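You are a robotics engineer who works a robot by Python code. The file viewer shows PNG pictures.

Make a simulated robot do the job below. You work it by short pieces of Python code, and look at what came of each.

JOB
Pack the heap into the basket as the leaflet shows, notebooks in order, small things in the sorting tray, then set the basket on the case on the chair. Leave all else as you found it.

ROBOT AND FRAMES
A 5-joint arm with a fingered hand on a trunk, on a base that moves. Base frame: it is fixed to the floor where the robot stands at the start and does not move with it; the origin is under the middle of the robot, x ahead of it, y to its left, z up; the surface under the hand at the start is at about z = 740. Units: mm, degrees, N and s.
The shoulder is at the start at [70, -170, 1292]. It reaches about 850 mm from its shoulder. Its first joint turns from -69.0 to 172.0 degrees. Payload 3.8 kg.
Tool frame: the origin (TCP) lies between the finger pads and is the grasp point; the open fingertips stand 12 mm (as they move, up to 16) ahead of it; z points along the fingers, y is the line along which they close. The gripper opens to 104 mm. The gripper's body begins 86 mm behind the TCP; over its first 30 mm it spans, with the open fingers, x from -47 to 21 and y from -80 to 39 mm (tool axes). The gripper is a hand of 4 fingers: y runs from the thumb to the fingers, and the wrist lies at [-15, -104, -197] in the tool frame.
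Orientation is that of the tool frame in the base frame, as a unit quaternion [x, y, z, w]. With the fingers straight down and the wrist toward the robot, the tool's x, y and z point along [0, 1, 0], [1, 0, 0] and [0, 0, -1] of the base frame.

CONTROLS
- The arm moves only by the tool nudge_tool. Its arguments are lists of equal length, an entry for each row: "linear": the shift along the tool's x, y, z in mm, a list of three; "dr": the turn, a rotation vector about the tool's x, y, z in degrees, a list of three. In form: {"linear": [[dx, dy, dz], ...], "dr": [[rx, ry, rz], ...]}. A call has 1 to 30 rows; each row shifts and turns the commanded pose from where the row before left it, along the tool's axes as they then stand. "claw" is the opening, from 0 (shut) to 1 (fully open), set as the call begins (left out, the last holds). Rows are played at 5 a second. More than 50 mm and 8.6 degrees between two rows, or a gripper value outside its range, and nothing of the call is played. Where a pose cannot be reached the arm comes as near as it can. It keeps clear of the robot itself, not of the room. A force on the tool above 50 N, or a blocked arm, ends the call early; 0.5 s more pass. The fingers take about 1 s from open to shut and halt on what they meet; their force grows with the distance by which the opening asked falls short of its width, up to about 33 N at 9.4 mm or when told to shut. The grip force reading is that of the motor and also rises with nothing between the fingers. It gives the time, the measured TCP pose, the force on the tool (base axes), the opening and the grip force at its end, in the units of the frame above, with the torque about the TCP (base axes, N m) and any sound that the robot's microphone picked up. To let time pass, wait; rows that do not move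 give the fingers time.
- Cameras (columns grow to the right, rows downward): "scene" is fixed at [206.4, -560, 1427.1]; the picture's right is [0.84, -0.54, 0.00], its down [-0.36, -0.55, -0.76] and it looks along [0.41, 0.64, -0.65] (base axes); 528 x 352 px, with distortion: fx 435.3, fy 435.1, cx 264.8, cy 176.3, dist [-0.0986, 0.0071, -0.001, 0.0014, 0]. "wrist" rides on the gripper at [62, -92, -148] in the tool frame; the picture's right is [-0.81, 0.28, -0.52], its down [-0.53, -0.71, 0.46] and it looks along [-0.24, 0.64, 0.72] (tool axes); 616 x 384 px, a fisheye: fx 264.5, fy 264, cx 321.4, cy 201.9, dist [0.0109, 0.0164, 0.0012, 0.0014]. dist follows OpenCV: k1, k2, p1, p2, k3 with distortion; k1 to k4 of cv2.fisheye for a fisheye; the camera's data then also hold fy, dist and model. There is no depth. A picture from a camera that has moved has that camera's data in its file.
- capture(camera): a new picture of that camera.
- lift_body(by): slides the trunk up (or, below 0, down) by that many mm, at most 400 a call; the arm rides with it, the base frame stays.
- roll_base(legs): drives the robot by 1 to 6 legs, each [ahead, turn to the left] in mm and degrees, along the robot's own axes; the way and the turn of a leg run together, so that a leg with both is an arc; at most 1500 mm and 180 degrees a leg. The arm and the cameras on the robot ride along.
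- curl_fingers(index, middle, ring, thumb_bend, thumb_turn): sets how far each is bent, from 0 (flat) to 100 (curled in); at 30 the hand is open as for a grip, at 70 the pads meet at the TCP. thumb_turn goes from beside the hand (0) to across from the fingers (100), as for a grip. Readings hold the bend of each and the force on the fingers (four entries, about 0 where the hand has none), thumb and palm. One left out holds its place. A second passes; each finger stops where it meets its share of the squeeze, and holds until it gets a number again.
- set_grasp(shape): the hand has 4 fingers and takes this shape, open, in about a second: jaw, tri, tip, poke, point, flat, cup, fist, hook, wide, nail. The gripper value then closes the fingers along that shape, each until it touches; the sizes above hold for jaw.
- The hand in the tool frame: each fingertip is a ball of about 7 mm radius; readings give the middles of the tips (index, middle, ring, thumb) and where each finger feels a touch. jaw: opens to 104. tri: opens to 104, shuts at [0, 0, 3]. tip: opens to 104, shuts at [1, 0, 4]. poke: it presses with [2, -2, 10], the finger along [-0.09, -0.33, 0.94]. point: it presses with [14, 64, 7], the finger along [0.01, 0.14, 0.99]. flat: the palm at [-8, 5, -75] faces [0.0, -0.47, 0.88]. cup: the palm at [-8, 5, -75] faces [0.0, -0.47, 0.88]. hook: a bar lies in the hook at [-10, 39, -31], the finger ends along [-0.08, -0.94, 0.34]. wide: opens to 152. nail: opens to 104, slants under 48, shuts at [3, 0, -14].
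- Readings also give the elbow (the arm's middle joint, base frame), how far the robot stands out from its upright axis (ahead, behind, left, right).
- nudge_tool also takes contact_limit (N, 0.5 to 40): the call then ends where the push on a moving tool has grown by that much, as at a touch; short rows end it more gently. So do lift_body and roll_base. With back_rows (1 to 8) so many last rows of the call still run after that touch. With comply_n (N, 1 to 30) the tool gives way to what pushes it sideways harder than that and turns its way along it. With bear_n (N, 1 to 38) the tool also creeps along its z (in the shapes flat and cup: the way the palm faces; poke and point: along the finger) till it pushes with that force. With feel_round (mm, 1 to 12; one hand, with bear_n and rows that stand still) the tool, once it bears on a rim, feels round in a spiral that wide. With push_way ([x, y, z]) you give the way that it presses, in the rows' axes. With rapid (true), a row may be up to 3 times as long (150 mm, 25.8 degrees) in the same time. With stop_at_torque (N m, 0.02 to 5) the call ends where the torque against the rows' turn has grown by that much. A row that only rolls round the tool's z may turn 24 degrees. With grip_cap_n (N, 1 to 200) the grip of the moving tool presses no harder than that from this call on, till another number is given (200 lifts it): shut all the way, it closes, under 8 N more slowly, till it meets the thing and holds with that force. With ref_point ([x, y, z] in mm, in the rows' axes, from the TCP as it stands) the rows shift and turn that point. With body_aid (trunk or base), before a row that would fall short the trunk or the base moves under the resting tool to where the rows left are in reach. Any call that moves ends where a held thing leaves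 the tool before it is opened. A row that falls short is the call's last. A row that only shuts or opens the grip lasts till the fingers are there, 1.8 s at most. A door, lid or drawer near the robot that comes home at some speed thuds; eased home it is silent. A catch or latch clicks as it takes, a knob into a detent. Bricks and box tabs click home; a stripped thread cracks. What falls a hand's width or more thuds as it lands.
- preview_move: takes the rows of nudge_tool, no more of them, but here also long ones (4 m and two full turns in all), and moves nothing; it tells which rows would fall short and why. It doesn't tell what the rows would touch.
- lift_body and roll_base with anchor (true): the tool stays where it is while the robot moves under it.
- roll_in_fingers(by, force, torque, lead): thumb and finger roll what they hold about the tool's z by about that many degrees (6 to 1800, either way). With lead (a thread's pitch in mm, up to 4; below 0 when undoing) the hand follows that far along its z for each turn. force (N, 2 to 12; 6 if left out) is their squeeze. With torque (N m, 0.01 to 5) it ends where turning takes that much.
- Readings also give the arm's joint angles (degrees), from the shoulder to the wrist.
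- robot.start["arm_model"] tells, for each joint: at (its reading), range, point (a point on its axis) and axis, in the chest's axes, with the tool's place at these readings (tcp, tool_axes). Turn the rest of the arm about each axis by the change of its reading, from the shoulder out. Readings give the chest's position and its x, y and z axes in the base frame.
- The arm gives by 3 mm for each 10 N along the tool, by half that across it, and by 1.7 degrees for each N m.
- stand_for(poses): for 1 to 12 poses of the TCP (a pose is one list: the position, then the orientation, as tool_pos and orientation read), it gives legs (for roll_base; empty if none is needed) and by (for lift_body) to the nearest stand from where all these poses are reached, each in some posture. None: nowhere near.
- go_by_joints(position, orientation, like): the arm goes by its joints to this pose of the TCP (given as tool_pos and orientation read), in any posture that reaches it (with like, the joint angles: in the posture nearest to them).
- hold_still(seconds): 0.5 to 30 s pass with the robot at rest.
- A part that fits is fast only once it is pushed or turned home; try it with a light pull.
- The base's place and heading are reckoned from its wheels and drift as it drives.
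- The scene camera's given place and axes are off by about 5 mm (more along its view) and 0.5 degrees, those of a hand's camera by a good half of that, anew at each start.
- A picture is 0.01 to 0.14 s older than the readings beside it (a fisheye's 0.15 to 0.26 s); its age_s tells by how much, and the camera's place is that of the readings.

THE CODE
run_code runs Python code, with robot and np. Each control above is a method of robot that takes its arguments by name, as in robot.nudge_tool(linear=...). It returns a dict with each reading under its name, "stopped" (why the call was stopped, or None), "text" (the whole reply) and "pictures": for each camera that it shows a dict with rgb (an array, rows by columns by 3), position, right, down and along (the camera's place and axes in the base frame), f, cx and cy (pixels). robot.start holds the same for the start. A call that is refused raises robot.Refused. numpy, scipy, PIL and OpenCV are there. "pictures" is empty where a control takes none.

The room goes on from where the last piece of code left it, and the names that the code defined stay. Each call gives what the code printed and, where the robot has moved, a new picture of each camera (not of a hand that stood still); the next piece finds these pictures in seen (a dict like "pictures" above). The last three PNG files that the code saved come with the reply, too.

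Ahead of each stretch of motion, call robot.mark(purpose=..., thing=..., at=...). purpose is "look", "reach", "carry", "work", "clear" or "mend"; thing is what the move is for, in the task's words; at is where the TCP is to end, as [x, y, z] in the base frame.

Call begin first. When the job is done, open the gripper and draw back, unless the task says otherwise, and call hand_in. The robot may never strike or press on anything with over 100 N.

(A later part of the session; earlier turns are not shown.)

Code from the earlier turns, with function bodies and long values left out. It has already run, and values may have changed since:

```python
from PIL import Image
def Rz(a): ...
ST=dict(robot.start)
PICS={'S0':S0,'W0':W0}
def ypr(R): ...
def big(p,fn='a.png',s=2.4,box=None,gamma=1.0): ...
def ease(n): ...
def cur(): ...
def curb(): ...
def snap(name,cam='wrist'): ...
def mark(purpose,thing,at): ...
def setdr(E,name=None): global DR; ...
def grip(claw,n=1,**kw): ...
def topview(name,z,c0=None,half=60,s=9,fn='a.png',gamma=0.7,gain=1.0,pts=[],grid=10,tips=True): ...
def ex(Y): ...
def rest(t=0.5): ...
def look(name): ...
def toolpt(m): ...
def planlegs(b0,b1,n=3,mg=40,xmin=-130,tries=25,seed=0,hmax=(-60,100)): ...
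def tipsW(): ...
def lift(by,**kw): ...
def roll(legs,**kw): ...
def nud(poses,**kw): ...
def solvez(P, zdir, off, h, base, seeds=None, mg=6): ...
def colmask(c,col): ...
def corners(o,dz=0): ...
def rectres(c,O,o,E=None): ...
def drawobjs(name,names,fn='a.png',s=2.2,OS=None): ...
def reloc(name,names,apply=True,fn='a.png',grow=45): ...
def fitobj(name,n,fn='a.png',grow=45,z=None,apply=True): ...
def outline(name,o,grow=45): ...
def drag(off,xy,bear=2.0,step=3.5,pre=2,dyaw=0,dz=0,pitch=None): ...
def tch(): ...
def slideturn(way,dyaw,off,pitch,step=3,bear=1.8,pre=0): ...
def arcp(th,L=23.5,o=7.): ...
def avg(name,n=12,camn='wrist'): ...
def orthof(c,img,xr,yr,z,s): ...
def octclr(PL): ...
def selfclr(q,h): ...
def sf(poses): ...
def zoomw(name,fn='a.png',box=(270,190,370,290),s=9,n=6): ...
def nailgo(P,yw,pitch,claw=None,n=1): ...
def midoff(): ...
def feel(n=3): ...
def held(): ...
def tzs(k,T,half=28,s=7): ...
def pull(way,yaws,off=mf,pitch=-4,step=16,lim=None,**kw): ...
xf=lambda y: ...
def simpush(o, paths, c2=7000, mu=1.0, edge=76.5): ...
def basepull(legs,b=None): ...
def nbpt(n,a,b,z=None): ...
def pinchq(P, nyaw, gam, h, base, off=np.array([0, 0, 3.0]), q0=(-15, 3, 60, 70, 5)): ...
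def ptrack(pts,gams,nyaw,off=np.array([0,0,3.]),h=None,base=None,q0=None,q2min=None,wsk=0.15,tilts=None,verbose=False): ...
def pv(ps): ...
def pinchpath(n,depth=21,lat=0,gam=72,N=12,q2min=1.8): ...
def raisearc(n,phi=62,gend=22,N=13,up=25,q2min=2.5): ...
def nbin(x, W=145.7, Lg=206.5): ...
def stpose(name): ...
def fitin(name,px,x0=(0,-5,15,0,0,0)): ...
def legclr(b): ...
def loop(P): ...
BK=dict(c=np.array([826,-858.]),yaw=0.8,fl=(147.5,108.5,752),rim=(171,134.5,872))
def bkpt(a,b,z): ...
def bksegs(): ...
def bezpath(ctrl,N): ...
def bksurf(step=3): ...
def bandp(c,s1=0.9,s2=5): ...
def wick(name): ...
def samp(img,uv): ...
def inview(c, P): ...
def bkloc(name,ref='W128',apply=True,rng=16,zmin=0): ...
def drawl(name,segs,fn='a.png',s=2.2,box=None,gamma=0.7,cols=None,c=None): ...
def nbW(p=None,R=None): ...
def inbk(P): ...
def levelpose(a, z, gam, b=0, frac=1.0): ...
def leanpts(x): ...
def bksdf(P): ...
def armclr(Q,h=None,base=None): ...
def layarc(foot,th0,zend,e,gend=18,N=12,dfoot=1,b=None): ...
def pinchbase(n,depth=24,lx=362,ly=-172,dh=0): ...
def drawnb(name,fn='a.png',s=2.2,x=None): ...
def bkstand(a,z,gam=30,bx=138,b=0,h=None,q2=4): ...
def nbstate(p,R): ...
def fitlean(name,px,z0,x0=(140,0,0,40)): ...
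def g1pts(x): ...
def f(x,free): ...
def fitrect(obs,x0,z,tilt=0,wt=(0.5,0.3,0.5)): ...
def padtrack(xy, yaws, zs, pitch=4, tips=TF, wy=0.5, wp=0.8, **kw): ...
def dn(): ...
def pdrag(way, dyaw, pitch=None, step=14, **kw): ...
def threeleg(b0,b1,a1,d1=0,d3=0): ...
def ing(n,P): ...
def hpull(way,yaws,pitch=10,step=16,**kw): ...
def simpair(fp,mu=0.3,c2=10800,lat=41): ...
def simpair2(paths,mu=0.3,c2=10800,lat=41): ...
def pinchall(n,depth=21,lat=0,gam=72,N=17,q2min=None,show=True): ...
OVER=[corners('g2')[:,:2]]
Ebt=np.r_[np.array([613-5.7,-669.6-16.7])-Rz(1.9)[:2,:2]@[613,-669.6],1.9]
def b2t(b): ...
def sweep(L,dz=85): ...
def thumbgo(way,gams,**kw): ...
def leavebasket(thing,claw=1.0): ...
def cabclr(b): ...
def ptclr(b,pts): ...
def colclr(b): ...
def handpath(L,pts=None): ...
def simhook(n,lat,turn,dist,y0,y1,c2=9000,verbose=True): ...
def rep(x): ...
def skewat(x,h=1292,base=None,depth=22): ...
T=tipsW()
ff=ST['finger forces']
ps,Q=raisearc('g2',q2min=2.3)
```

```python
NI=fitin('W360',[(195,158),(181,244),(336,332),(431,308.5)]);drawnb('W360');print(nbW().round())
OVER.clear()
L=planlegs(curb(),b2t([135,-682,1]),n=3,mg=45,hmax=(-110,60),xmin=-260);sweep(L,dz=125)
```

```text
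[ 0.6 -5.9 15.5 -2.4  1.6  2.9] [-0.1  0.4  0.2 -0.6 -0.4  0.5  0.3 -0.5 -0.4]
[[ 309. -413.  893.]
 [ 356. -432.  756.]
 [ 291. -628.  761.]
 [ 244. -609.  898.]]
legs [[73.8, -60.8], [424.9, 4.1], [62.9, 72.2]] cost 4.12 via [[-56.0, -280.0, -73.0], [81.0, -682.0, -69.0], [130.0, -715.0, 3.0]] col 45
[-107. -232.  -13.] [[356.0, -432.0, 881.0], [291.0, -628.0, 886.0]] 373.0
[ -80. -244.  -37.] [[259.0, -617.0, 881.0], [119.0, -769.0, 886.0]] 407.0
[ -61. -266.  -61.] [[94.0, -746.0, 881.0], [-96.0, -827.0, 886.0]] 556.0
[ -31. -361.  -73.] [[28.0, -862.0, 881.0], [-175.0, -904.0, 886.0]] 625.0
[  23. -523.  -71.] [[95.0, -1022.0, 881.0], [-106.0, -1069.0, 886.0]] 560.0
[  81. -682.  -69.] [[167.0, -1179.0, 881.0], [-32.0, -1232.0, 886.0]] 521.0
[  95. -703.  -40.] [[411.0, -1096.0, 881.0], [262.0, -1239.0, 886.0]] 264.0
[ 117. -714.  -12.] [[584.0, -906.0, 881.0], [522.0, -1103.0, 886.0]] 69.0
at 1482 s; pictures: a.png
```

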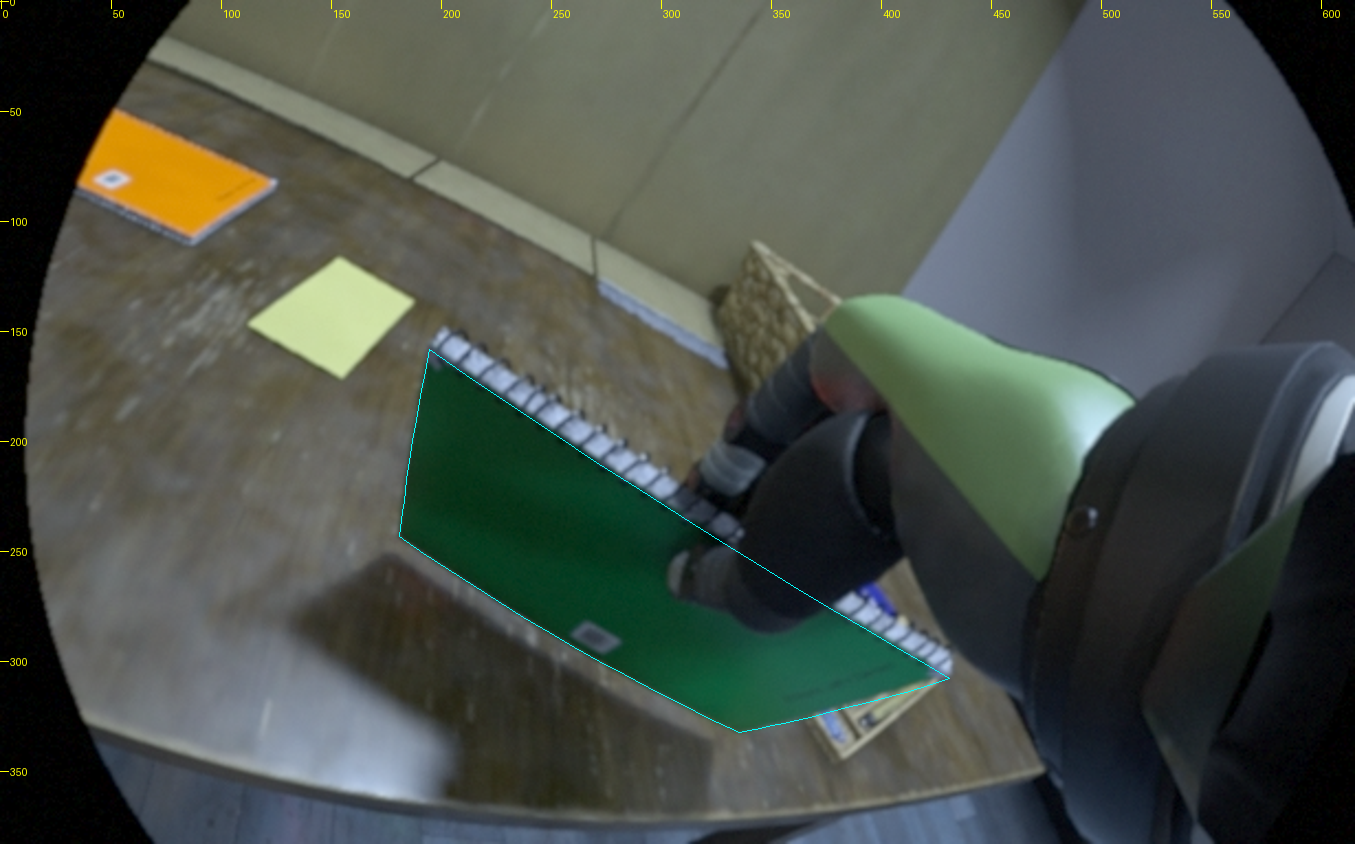

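```python
lift(125);roll(L);look('W361');print(ST['touch'],ST['finger forces'])
setdr(np.r_[-Rz(-Ebt[2])[:2,:2]@Ebt[:2],-Ebt[2]],'W361');print(curb());E=bkloc('W361',zmin=788,rng=32);drawnb('W361')
```

```text
t 1484.2 p [ 287.2 -514.2 1007.7] ypr [-14.9  21.4  -0. ] q [-17.3   8.1 126.  -50.4   9. ] h 1420.8 base [-105.7 -233.6  -12.5] F [0.5, -0.1, -1.2] w 1.4 gf 21.5 ff [7.6, 12.3, 0.1, 0.0, 20.2, 0.0] 
    ['touch: [[6.6, 0.1, 3.3], [-7.8, 2.6, 3.6], -, [-1.8, -5.7, 3.3]]']
t 1492.4 p [ 619.3 -858.1 1006.2] ypr [ 2.8 21.4 -0.1] q [-17.3   8.3 126.1 -50.6   9.2] h 1421.2 base [ 160.5 -708.4    5.1] F [0.9, -0.3, -1.8] w 1.4 gf 21.6 ff [11.2, 10.4, 0.0, 0.0, 21.9, 0.1] 
    ['touch: [[11.0, 1.8, 2.8], [-10.5, 1.6, 3.0], -, [0.4, -6.3, 2.9]]']
[[10.7, 1.3, 2.7], [-9.7, 0.9, 2.8], None, [-0.9, -6.6, 3.0]] [11.7, 10.1, 0.0, 0.0, 22.3, 0.0]
[ 163.  -676.6    3.2]
basket seen shifted by [17.8 -6.   0.4  0.1] ncc [  0.8 698.3] next [np.float32(0.77), np.float32(0.74), np.float32(0.73), np.float32(0.72)]
base [ 146.4 -665.9    2.8]
at 1493 s; pictures: scene, wrist, a.png
```

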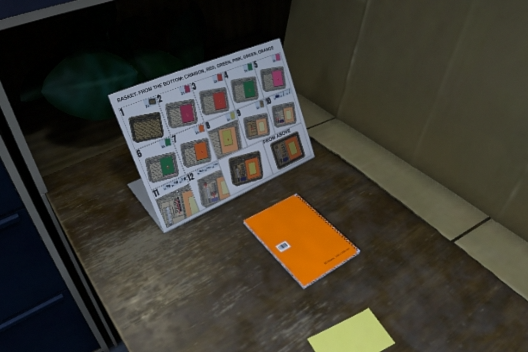

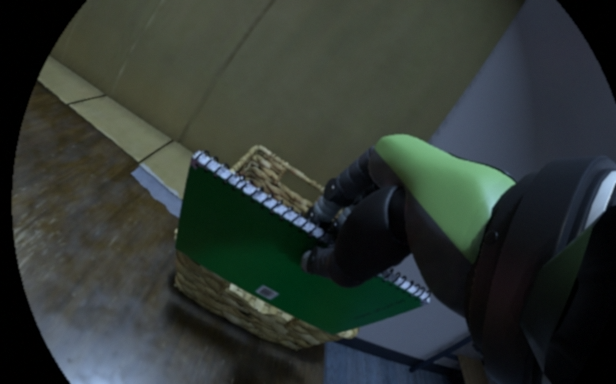

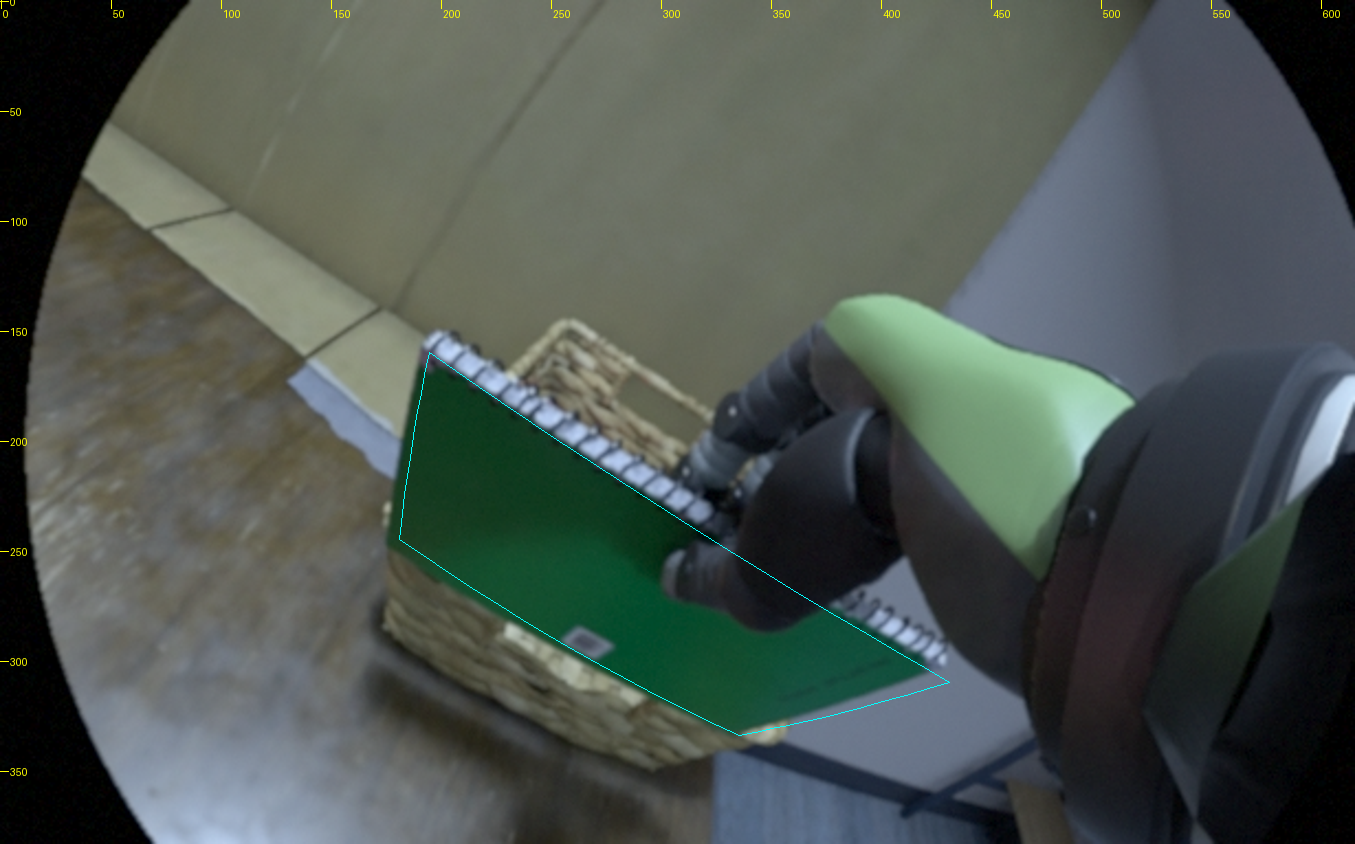

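```python
NI=fitin('W361',[(191,158),(175,247),(333.5,334),(429,302.5)],x0=NI);print(*nbstate(*cur()))
P0=toolpt([0,0,3]);pts,s=bezpath([P0,P0+[10,0,55],(740,-858,1064),(880,-858,1048)],11)
R0=cur()[1];fw=Rz(BK['yaw'])@[1.,0,0];g0=np.degrees(np.arctan2(R0[:,2]@fw,-R0[2,2]))
ps,Q=ptrack(pts,g0+(30-g0)*s,BK['yaw'],wsk=0.05);print(Q[[0,5,10]].round())
for p,R in ps[::1]: W=nbW(p,R);print(bksdf(np.linspace(W[1],W[2],9)).min().round(),inbk(W[1]).round(),inbk(W[2]).round())
print(*nbstate(*ps[-1]))
```

```text
[ 3.3 -4.  15.3 -2.2  4.   1.3] [-0.1 -0.3  0.3  0.6 -0.5 -0.4  0.3  0.3  0.5]
strike -1.9 lean 17.4 spin -1.7 [[-229.2  134.2 1017.4]
 [-185.8  128.2  878.5]
 [-194.6  -78.   884.6]
 [-238.   -72.  1023.6]]
[[-16.   9. 127. -53.  10.]
 [  7.   9. 109. -53.  10.]
 [ 27.   7.  76. -36.   7.]]
15.0 [-180.  128.  891.] [-190.  -79.  897.]
32.0 [-159.  124.  908.] [-171.  -82.  914.]
45.0 [-127.  119.  921.] [-142.  -87.  927.]
52.0 [-93. 114. 928.] [-110.  -92.  934.]
57.0 [-59. 110. 932.] [-78. -96. 937.]
60.0 [-24. 106. 934.] [ -45. -100.  939.]
62.0 [ 10. 102. 934.] [ -12. -103.  939.]
63.0 [ 43. 100. 933.] [  21. -106.  939.]
62.0 [ 77.  98. 932.] [  55. -107.  937.]
61.0 [104.  97. 930.] [  82. -108.  935.]
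60.0 [117.  97. 929.] [  95. -109.  934.]
strike -5.5 lean 26.1 spin -1.3 [[  53.7  106.6 1059.9]
 [ 117.1   96.6  929.1]
 [  95.  -108.6  933.9]
 [  31.5  -98.7 1064.7]]
at 1493 s; pictures: none, as the robot has not moved
```

```python
if pv(ps):
    nud(ps);look('W362');E=bkloc('W362',zmin=788,rng=16);drawnb('W362');print(*nbstate(*cur()),ST['touch'])
```

```text
11 rows: every row is in reach
t 1495.7 p [ 879.3 -855.7 1049.1] ypr [-2.8 30.1 -0. ] q [ 27.1   6.9  75.6 -35.9   6.6] h 1421.6 base [ 146.1 -666.     2.8] F [0.1, 0.8, -2.1] w 1.2 gf 21.8 ff [13.5, 7.7, 0.0, 0.1, 22.0, 0.0] 
    ['touch: [[7.4, 3.5, 3.7], [-7.1, -1.7, 1.3], -, [4.3, -5.6, 3.1]]']
basket seen shifted by [-0.7 -2.9 -1.4  2.1] ncc [   0.9 1541.6] next [np.float32(0.74), np.float32(0.61), np.float32(0.52), np.float32(0.52)]
base [ 142.4 -681.9    4.2]
strike -3.9 lean 26.1 spin -1.3 [[  52.1  108.9 1059. ]
 [ 115.8  100.8  928.2]
 [  99.4 -105.   933. ]
 [  35.7  -96.9 1063.8]] [[6.0, 1.8, 4.5], [-6.7, -1.5, 0.9], None, [2.7, -7.0, 3.0]]
at 1496 s; pictures: scene, wrist, a.png
```

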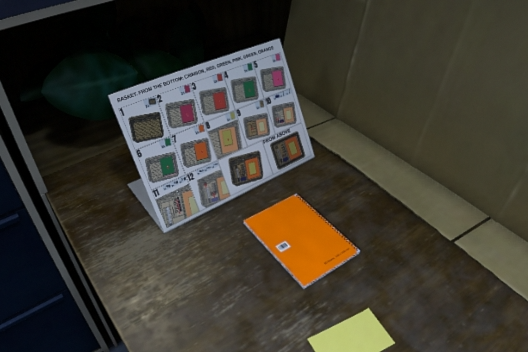

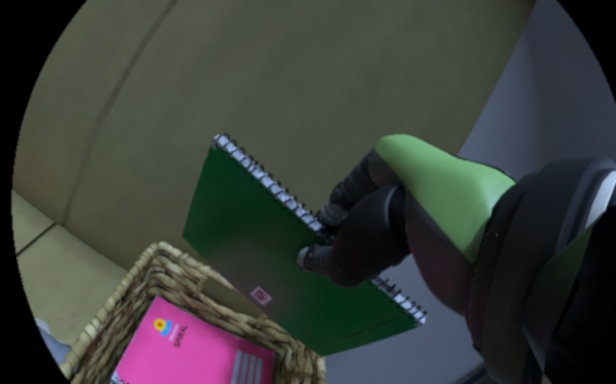

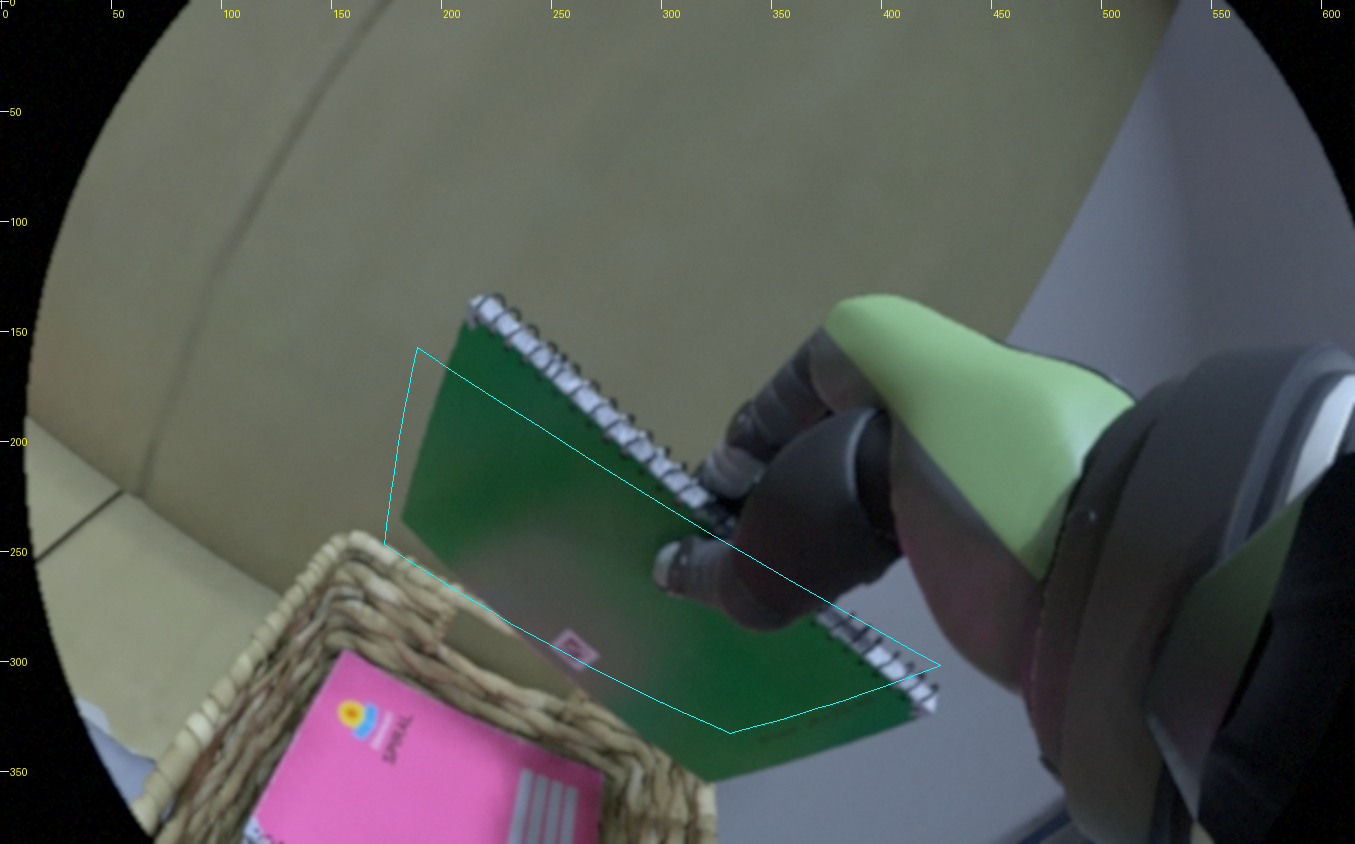

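```python
NI=fitin('W362',[(212.5,140),(182.5,235.5),(322,356),(424,323)],x0=NI);drawnb('W362');print(*nbstate(*cur()),ST['fingertips'])
mb=nbin(NI)[1:3].mean(0)
for tl in (-12,-9,-6,-3,0):
    ps,Q=ptrack([bkpt(112,0,860)],[31],BK['yaw'],off=mb,wsk=0.02,tilts=tl);s_,W=nbstate(*ps[-1]);print(tl,s_,W.round().tolist(),Q[-1].round())
```

```text
[ 4.6 -2.6 15.3 -1.8  8.  14.5] [ 0.  -0.9 -0.1  1.3  0.3 -0.8 -0.3  0.9  1.2]
strike -18.2 lean 21.8 spin 3.9 [[  75.6  105.8 1069.5]
 [ 130.2   99.   934.6]
 [  71.1  -98.4  920.6]
 [  16.5  -91.6 1055.5]] [[5.0, 6.5, 4.1], [-7.6, 3.3, 2.3], [-25.2, -3.7, -65.2], [4.1, -11.7, 2.9]]
-12 strike -5.5 lean 24.3 spin -8.0 [[71.0, 129.0, 977.0], [128.0, 101.0, 846.0], [96.0, -101.0, 874.0], [39.0, -73.0, 1006.0]] [ 29.   4.  58. -21. -10.]
-9 strike -8.7 lean 24.3 spin -4.8 [[75.0, 123.0, 984.0], [131.0, 101.0, 851.0], [93.0, -101.0, 869.0], [36.0, -79.0, 1001.0]] [ 29.   5.  58. -20.  -6.]
-6 strike -11.8 lean 24.0 spin -1.8 [[78.0, 118.0, 990.0], [134.0, 101.0, 857.0], [90.0, -101.0, 863.0], [33.0, -84.0, 996.0]] [ 29.   5.  59. -20.  -2.]
-3 strike -14.8 lean 23.5 spin 1.2 [[81.0, 112.0, 996.0], [137.0, 100.0, 862.0], [86.0, -100.0, 858.0], [30.0, -88.0, 991.0]] [ 29.   6.  59. -20.   2.]
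0 strike -17.8 lean 22.7 spin 4.1 [[84.0, 105.0, 1001.0], [140.0, 99.0, 867.0], [84.0, -99.0, 853.0], [27.0, -93.0, 987.0]] [ 29.   6.  58. -19.   6.]
at 1496 s; pictures: a.png
```

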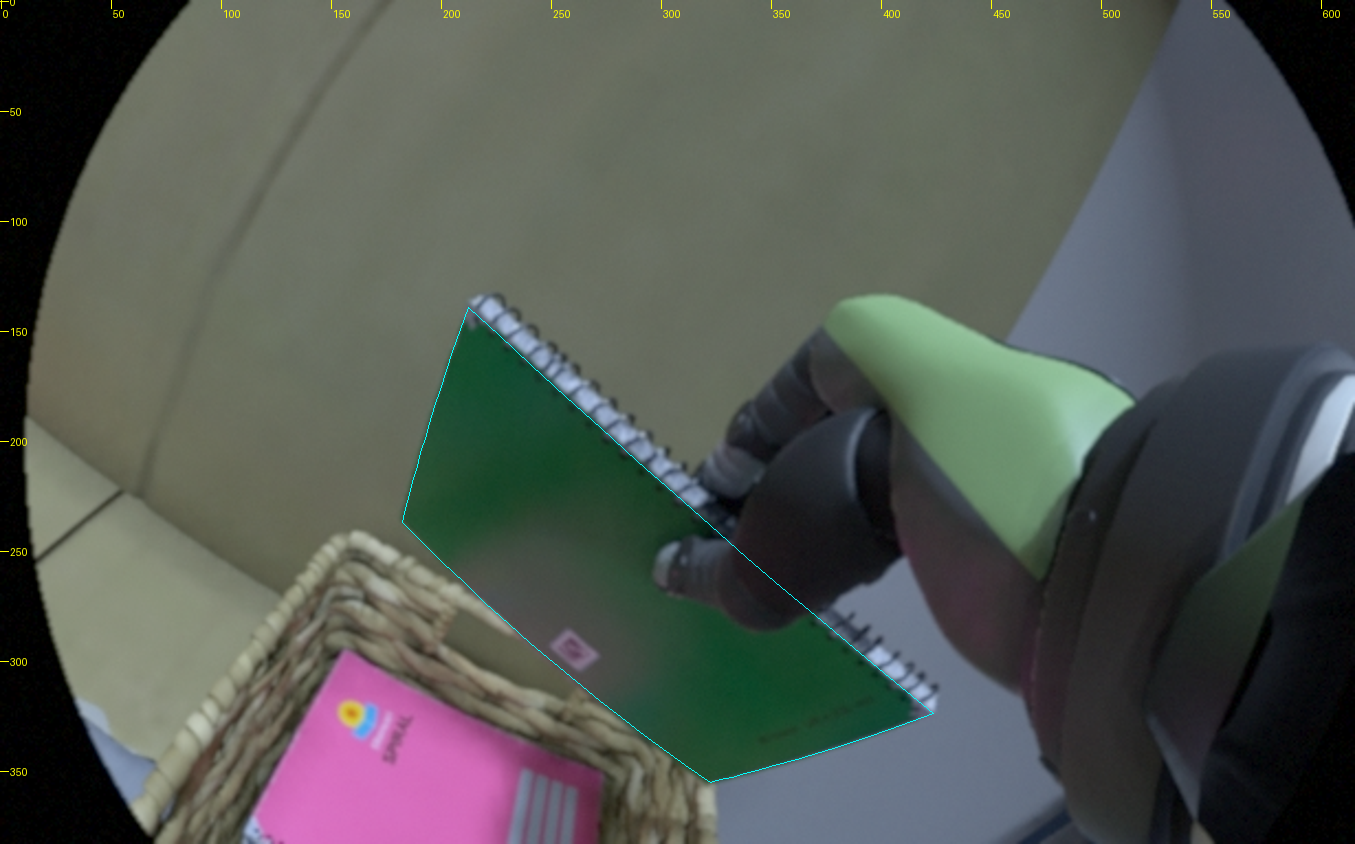

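```python
E0_=toolpt(mb);t=np.array(ease(4));tg=bkpt(110,0,905)
ps,Q=ptrack([E0_+(tg-E0_)*s for s in t],30+1*t,BK['yaw'],off=mb,wsk=0.02,tilts=-4*t);print(*nbstate(*ps[-1]))
if pv(ps):
    nud(ps);look('W363');drawnb('W363');print(*nbstate(*cur()),ST['force'])
```

```text
strike -14.1 lean 23.7 spin 0.2 [[  78.1  113.9 1038.8]
 [ 135.   100.2  905.4]
 [  85.  -100.2  904.6]
 [  28.2  -86.5 1038.1]]
4 rows: every row is in reach
t 1497.5 p [ 888.  -848.6 1026.3] ypr [ 3.2 30.8 -4.6] q [ 28.    5.9  69.2 -29.5   1.3] h 1421.6 base [ 142.4 -681.8    4.2] F [1.3, 0.7, -0.4] w 1.6 gf 22.0 ff [7.9, 12.1, 0.0, 0.1, 20.5, 0.0] 
    ['touch: [[7.3, 0.8, 2.7], [-9.7, 4.7, 3.6], -, [-2.8, -5.9, 3.0]]']
strike -14.2 lean 23.6 spin 0.3 [[  80.6  114.5 1039.6]
 [ 137.3  100.9  906.1]
 [  86.9  -99.4  905.1]
 [  30.2  -85.7 1038.7]] [-0.2, 0.6, -0.9]
at 1498 s; pictures: scene, wrist, a.png
```

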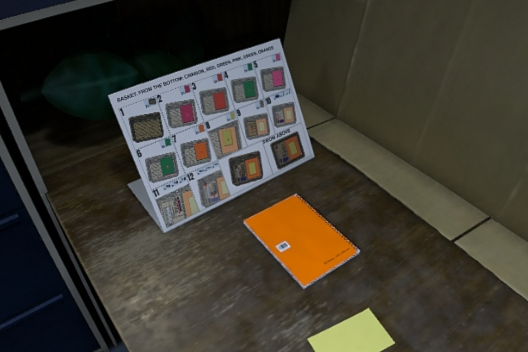

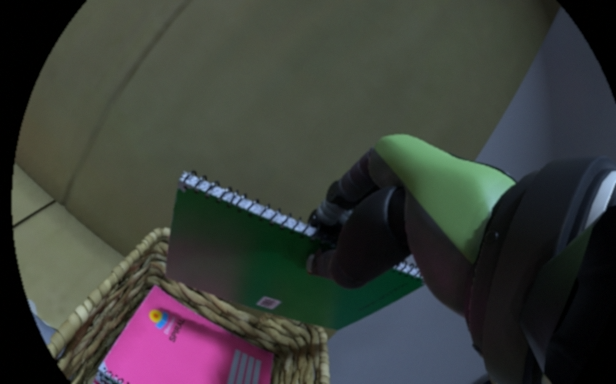

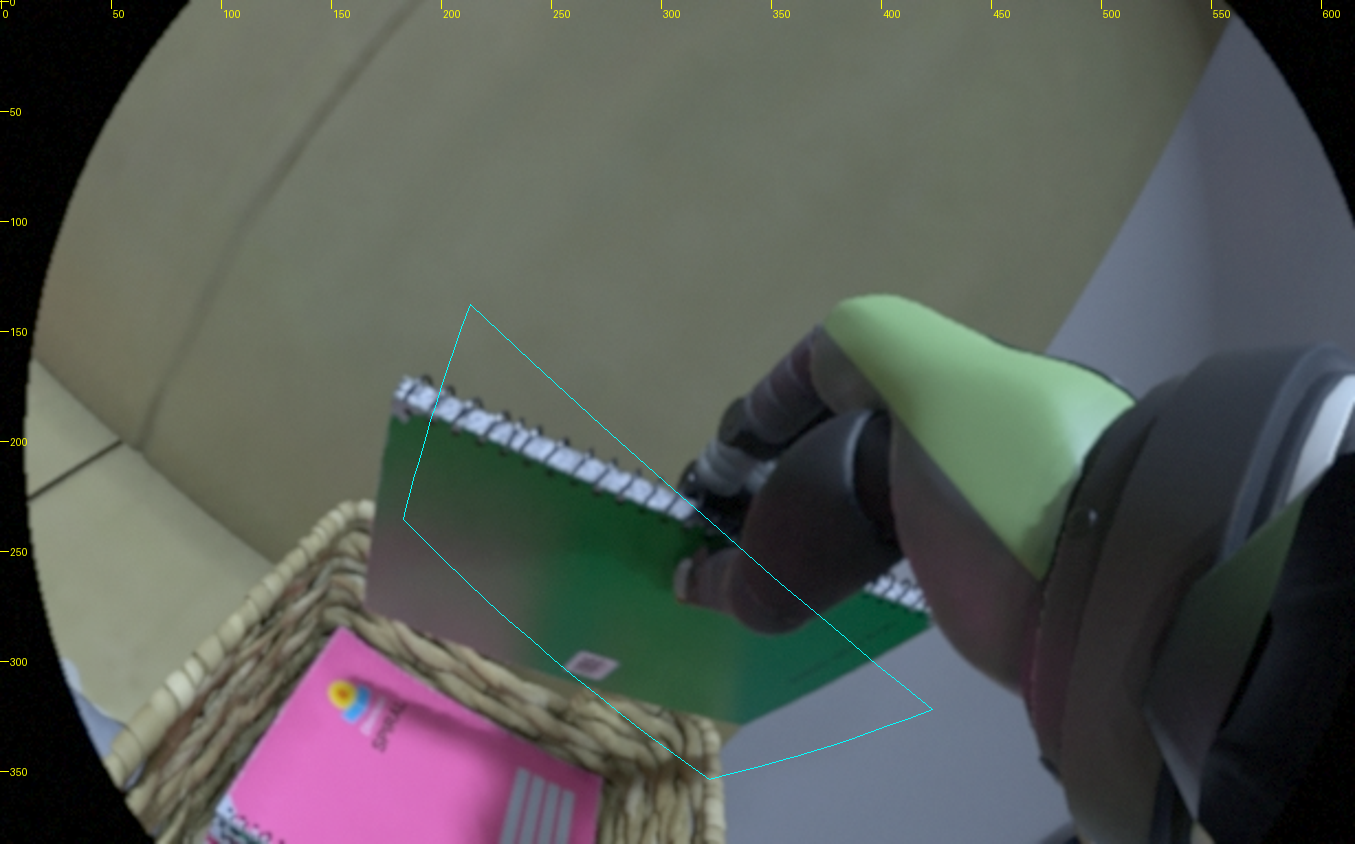

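```python
ims=[]
for k in range(6):
    rest(0.5);snap('tmp');ims.append(PICS['tmp']['rgb'][100:384,130:460]);print(ST['time'],ST['fingertips'][0],ST['fingertips'][1],ST['fingertips'][3],ST['finger forces'])
Image.fromarray((255*(np.vstack([np.hstack(ims[:3]),np.hstack(ims[3:])])/255.)**0.7).astype(np.uint8)).resize((1485,852)).save('a.png')
```

```text
Traceback (most recent call last):
  File "code709", line 3, in <module>
    rest(0.5);snap('tmp');ims.append(PICS['tmp']['rgb'][100:384,130:460]);print(ST['time'],ST['fingertips'][0],ST['fingertips'][1],ST['fingertips'][3],ST['finger forces'])
                                                                                ~~^^^^^^^^
KeyError: 'time'
at 1499 s; pictures: scene, wrist
```

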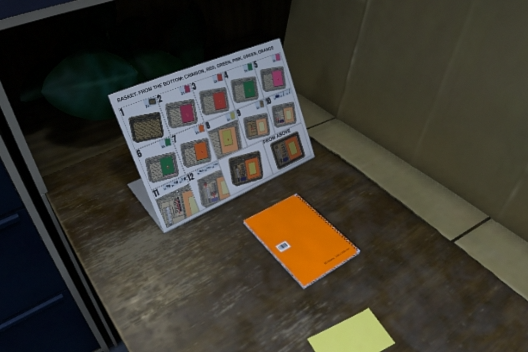

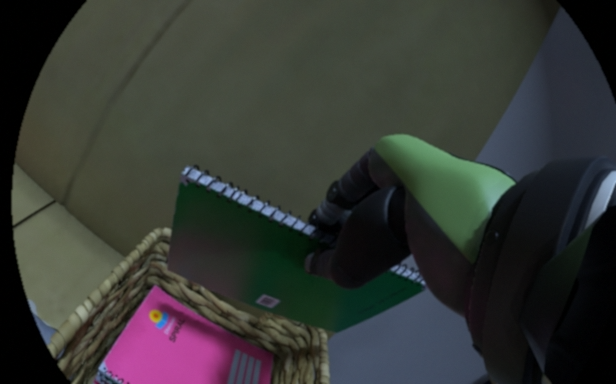

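```python
snap('W364');big(PICS['W364'],'a.png',s=3.2,box=(130,130,470,384),gamma=0.7);print(ST['fingertips'],ST['finger forces'])
```

```text
[[8.3, 4.7, 4.1], [-8.0, 6.6, 3.2], [-25.2, -3.7, -65.2], [-2.6, -10.8, 2.5]] [9.1, 11.8, 0.0, 0.0, 21.5, 0.0]
at 1499 s; pictures: a.png
```

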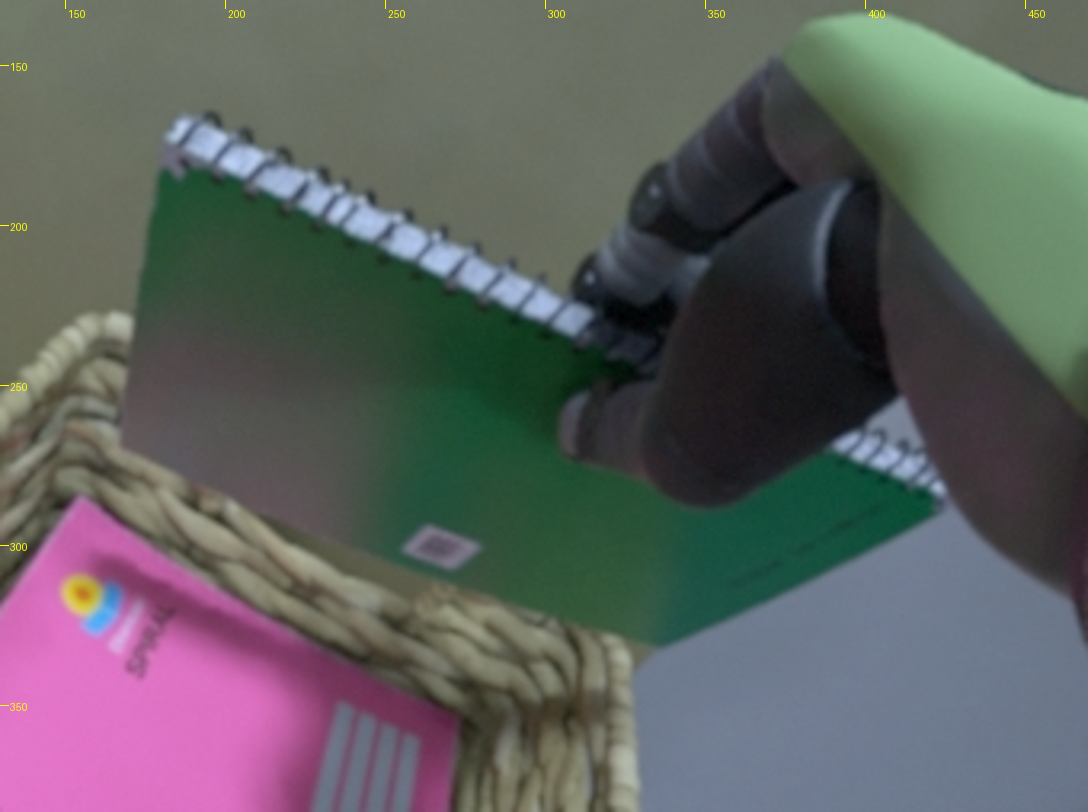

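```python
NI=fitin('W364',[(181,174),(167,269),(336,332),(427,286)],x0=NI);print(*nbstate(*cur()))
mb=nbin(NI)[1:3].mean(0)
for tl in (-4,-2,0,2):
    ps,Q=ptrack([bkpt(112,0,860)],[31],BK['yaw'],off=mb,wsk=0.02,tilts=tl);s_,W=nbstate(*ps[-1]);print(tl,s_,W.round().tolist(),Q[-1].round())
```

```text
[ 1.2 -4.3 13.2 -3.9  9.2 -6.5] [-0.2  0.   0.3  0.1 -0.6  0.1  0.4 -0.1  0.4]
strike 7.9 lean 20.6 spin -9.6 [[  47.5  112.7 1019.4]
 [ 101.2   93.8  885.3]
 [ 116.2 -109.2  919.9]
 [  62.6  -90.3 1054.1]]
-4 strike 8.8 lean 20.6 spin -9.7 [[49.0, 120.0, 977.0], [103.0, 101.0, 843.0], [121.0, -101.0, 877.0], [67.0, -83.0, 1012.0]] [ 29.   5.  59. -20.   0.]
-2 strike 6.8 lean 21.0 spin -7.7 [[51.0, 117.0, 981.0], [105.0, 102.0, 846.0], [119.0, -102.0, 874.0], [65.0, -87.0, 1008.0]] [ 29.   5.  59. -20.   3.]
0 strike 4.9 lean 21.3 spin -5.7 [[54.0, 114.0, 985.0], [107.0, 103.0, 850.0], [117.0, -103.0, 870.0], [63.0, -92.0, 1005.0]] [ 29.   6.  58. -20.   5.]
2 strike 3.0 lean 21.4 spin -3.7 [[56.0, 110.0, 989.0], [109.0, 103.0, 853.0], [115.0, -103.0, 867.0], [61.0, -96.0, 1002.0]] [ 29.   6.  58. -20.   8.]
at 1499 s; pictures: none, as the robot has not moved
```

```python
E0_=toolpt(mb);t=np.array(ease(4));tg=bkpt(112,0,885)
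ps,Q=ptrack([E0_+(tg-E0_)*s for s in t],31+0*t,BK['yaw'],off=mb,wsk=0.02,tilts=-4+3.5*t);print(*nbstate(*ps[-1]))
if pv(ps):
    nud(ps);look('W365');drawnb('W365');print(*nbstate(*cur()),ST['fingertips'])
```

```text
strike 5.3 lean 21.2 spin -6.2 [[  53.2  114.6 1008.7]
 [ 106.9  102.5  873.8]
 [ 117.1 -102.5  896.2]
 [  63.4  -90.4 1031.1]]
4 rows: every row is in reach
t 1499.7 p [ 890.6 -848.1 1010.5] ypr [-0.2 31.4 -0.6] q [ 28.4   5.9  64.7 -25.1   5. ] h 1421.6 base [ 142.5 -681.9    4.2] F [0.2, 0.2, -1.3] w 1.4 gf 22.3 ff [9.6, 10.7, 0.1, 0.0, 21.1, 0.0] 
    ['touch: [[9.4, 1.3, 2.8], [-7.9, 2.3, 3.2], -, [-0.4, -5.9, 3.7]]']
strike 5.2 lean 21.4 spin -6.4 [[  51.3  113.7 1009.1]
 [ 105.4  101.1  874.4]
 [ 115.1 -103.8  897.5]
 [  61.   -91.2 1032.2]] [[8.8, 5.9, 3.9], [-8.7, 6.0, 2.7], [-25.2, -3.7, -65.2], [-1.0, -10.5, 2.1]]
at 1500 s; pictures: scene, wrist, a.png
```

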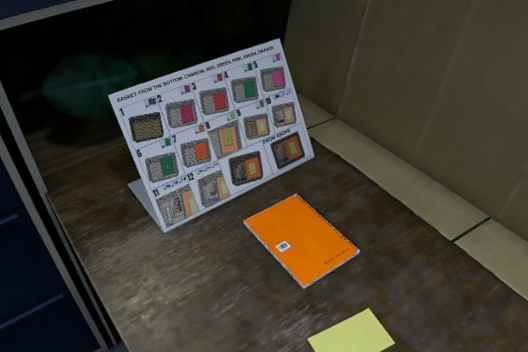

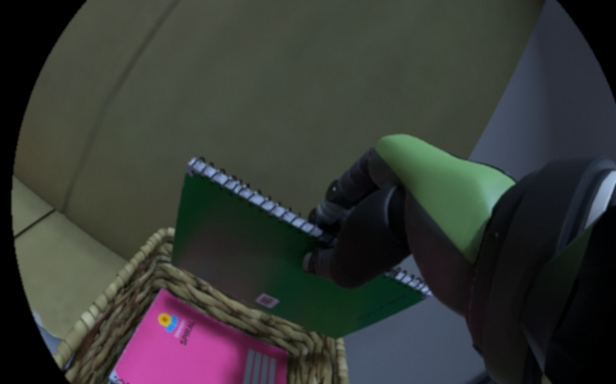

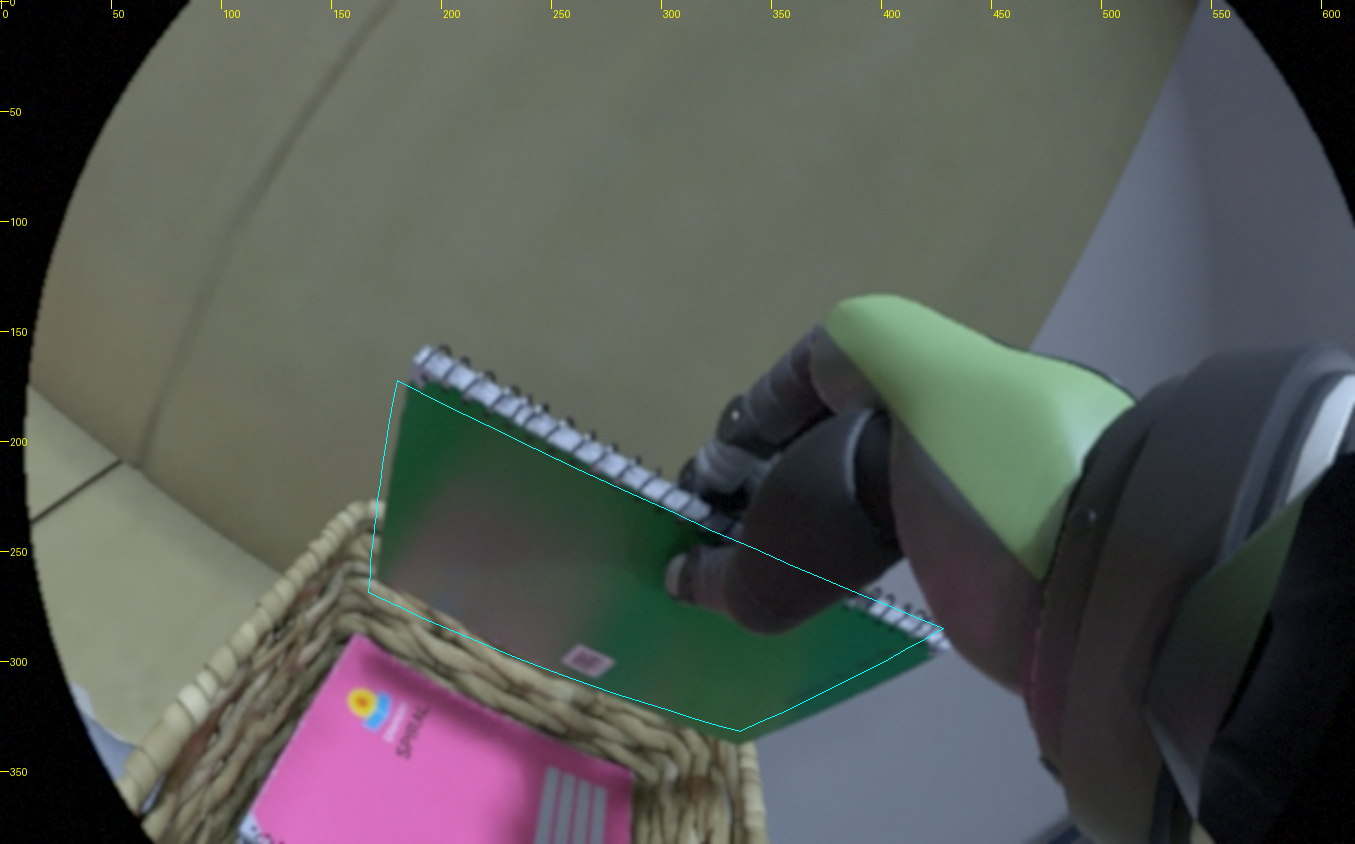

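```python
NI=fitin('W365',[(187,165),(171,264),(336,339),(431,295.5)],x0=NI);s_,W=nbstate(*cur());print(s_,W)
if abs(W[1,1])<108 and abs(W[2,1])<108 and W[1:3,0].max()<135:
    lift(-(W[1:3,2].min()-803));look('W366');drawnb('W366');print(*nbstate(*cur()),ST['fingertips'])
```

```text
[ 0.4 -5.5 14.2 -4.   9.3 -1.6] [ 0.1  0.4 -0.2 -0.7  0.   0.5  0.1 -0.4 -0.2]
strike 0.1 lean 21.8 spin -4.7 [[  58.   113.4 1012.6]
 [ 111.9  100.7  877.8]
 [ 105.4 -105.   894.7]
 [  51.5  -92.3 1029.4]]
t 1501.7 p [ 890.4 -849.9  936.4] ypr [-0.1 31.2 -0.8] q [ 28.5   5.9  64.9 -25.3   5. ] h 1345.6 base [ 143.3 -681.4    4.2] F [-0.6, 0.1, -1.1] w 1.4 gf 22.4 ff [10.2, 10.0, 0.0, 0.0, 20.7, 0.0] 
    ['touch: [[8.6, 1.8, 3.1], [-8.0, 1.0, 1.8], -, [0.2, -5.8, 3.3]]']
strike 0.1 lean 21.8 spin -4.7 [[  58.4  112.8  937.6]
 [ 112.3  100.1  802.8]
 [ 105.8 -105.6  819.7]
 [  51.9  -92.9  954.4]] [[8.8, 5.9, 3.9], [-8.1, 4.6, 3.3], [-25.2, -3.7, -65.2], [1.4, -10.3, 1.3]]
at 1502 s; pictures: scene, wrist, a.png
```

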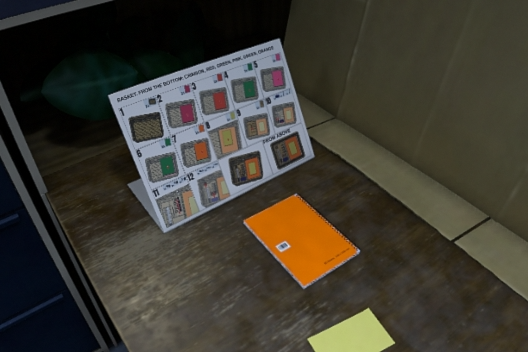

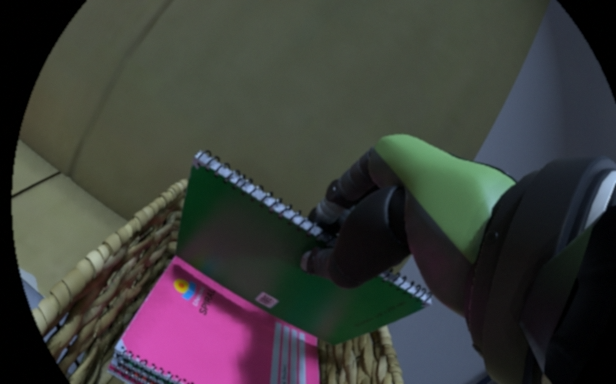

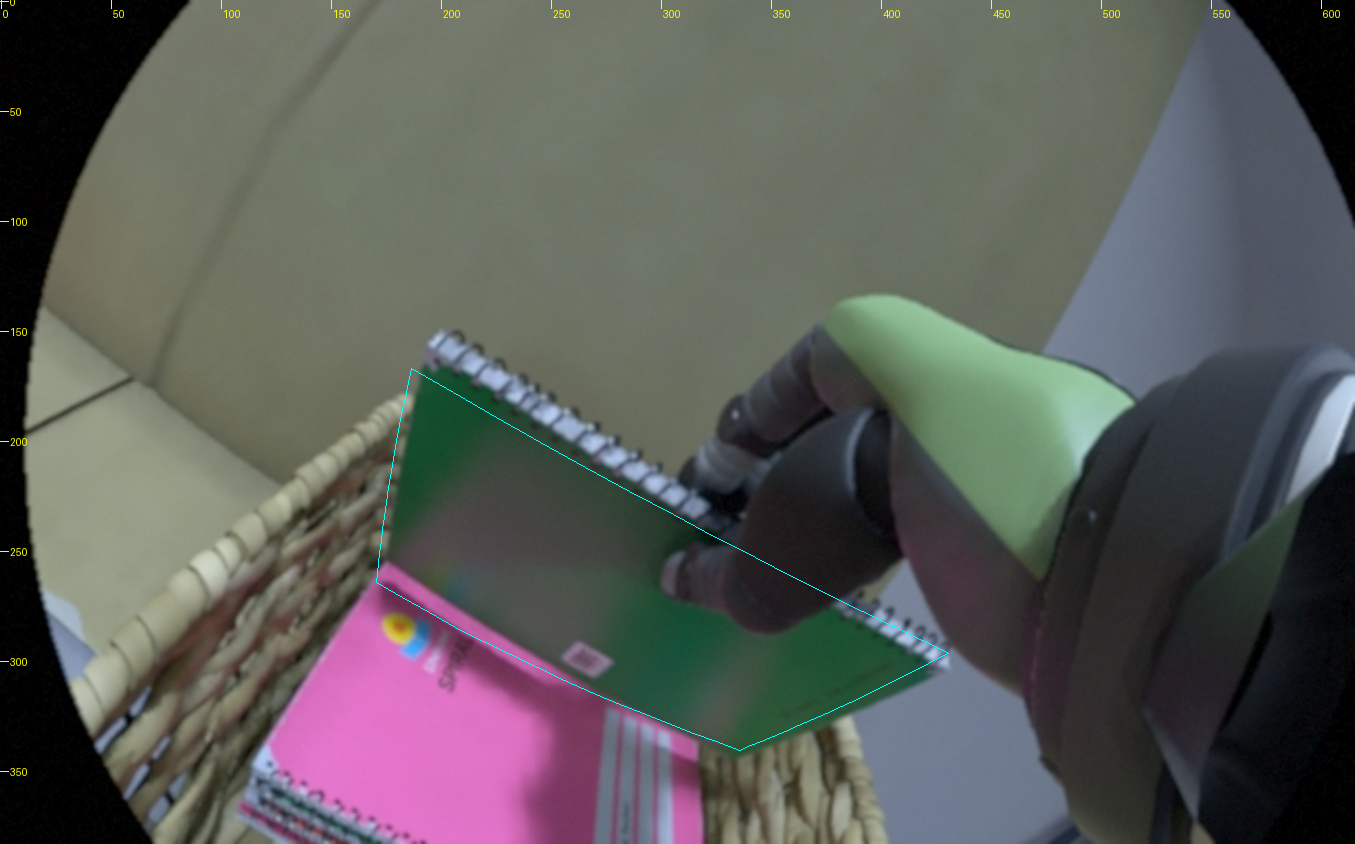

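```python
NI=fitin('W366',[(193,158),(175.5,255),(335,345),(432,304)],x0=NI);s_,W=nbstate(*cur());print(s_,W);mb=nbin(NI)[1:3].mean(0)
x=fitobj('W366','pink',fn=None,grow=12,apply=False);print(inbk(np.r_[x[:2],787]))
E0_=toolpt(mb);t=np.array(ease(4));tg=bkpt(138,0.5,803)
ps,Q=ptrack([E0_+(tg-E0_)*s for s in t],31+1*t,BK['yaw'],off=mb,wsk=0.02,tilts=-0.7);print(*nbstate(*ps[-1]))
```

```text
[ 1.6 -5.1 15.5 -4.2  8.2  3.3] [ 0.  -0.4  0.1  0.5  0.1 -0.4 -0.2  0.2 -0.1]
strike -5.2 lean 23.2 spin -3.0 [[  66.4  113.8  942. ]
 [ 122.7  100.5  808.3]
 [  99.4 -104.4  818.9]
 [  43.1  -91.1  952.6]]
pink [ 906.  -855.7    1. ] moved [2.  0.3 0.4] n 178 inl 0.59
[ 80.    1.2 787. ]
strike -5.0 lean 24.0 spin -2.9 [[  91.   116.2  930.6]
 [ 149.3  103.   797.8]
 [ 126.7 -102.   808.2]
 [  68.4  -88.8  941.1]]
at 1502 s; pictures: none, as the robot has not moved
```

```python
tg=bkpt(135,0.5,803)
ps,Q=ptrack([E0_+(tg-E0_)*s for s in t],31+1*t,BK['yaw'],off=mb,wsk=0.02,tilts=-0.7)
nud(ps);r=lift(-24,contact_limit=4);look('W367');drawnb('W367');print(*nbstate(*cur()),ST['force'],ST['touch'])
```

```text
t 1503.5 p [ 912.4 -844.3  923.9] ypr [ 0.1 31.8 -0.7] q [ 33.2   5.3  53.9 -18.4   4.1] h 1345.6 base [ 143.4 -681.5    4.2] F [0.1, 0.5, -1.7] w 1.4 gf 21.9 ff [10.3, 10.0, 0.1, 0.0, 20.8, 0.0] 
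    ['touch: [[9.3, 1.3, 3.2], [-7.5, 1.1, 1.7], -, [0.0, -6.2, 2.2]]']
t 1505.4 p [ 912.8 -846.3  907.2] ypr [ 0.1 31.8 -0.7] q [ 33.3   5.4  54.  -18.6   4.1] h 1329.2 base [ 142.9 -681.6    4.2] F [-1.2, -2.4, 0.6] w 1.7 gf 21.9 ff [10.6, 10.7, 0.1, 0.0, 21.6, 0.0] STOP the force on the tool changed by as much as was asked; the commanded pose is now the measured one
    ['touch: [[8.2, 0.7, 3.1], [-8.6, 1.2, 1.9], -, [0.3, -5.4, 3.7]]']
strike -5.1 lean 23.9 spin -2.8 [[  87.4  116.2  913.4]
 [ 145.5  103.1  780.5]
 [ 122.7 -101.9  790.7]
 [  64.6  -88.8  923.7]] [-0.7, -1.6, 0.2] [[7.7, 1.9, 3.3], [-8.1, 0.6, 1.6], None, [-0.1, -5.8, 3.0]]
at 1506 s; pictures: scene, wrist, a.png
```

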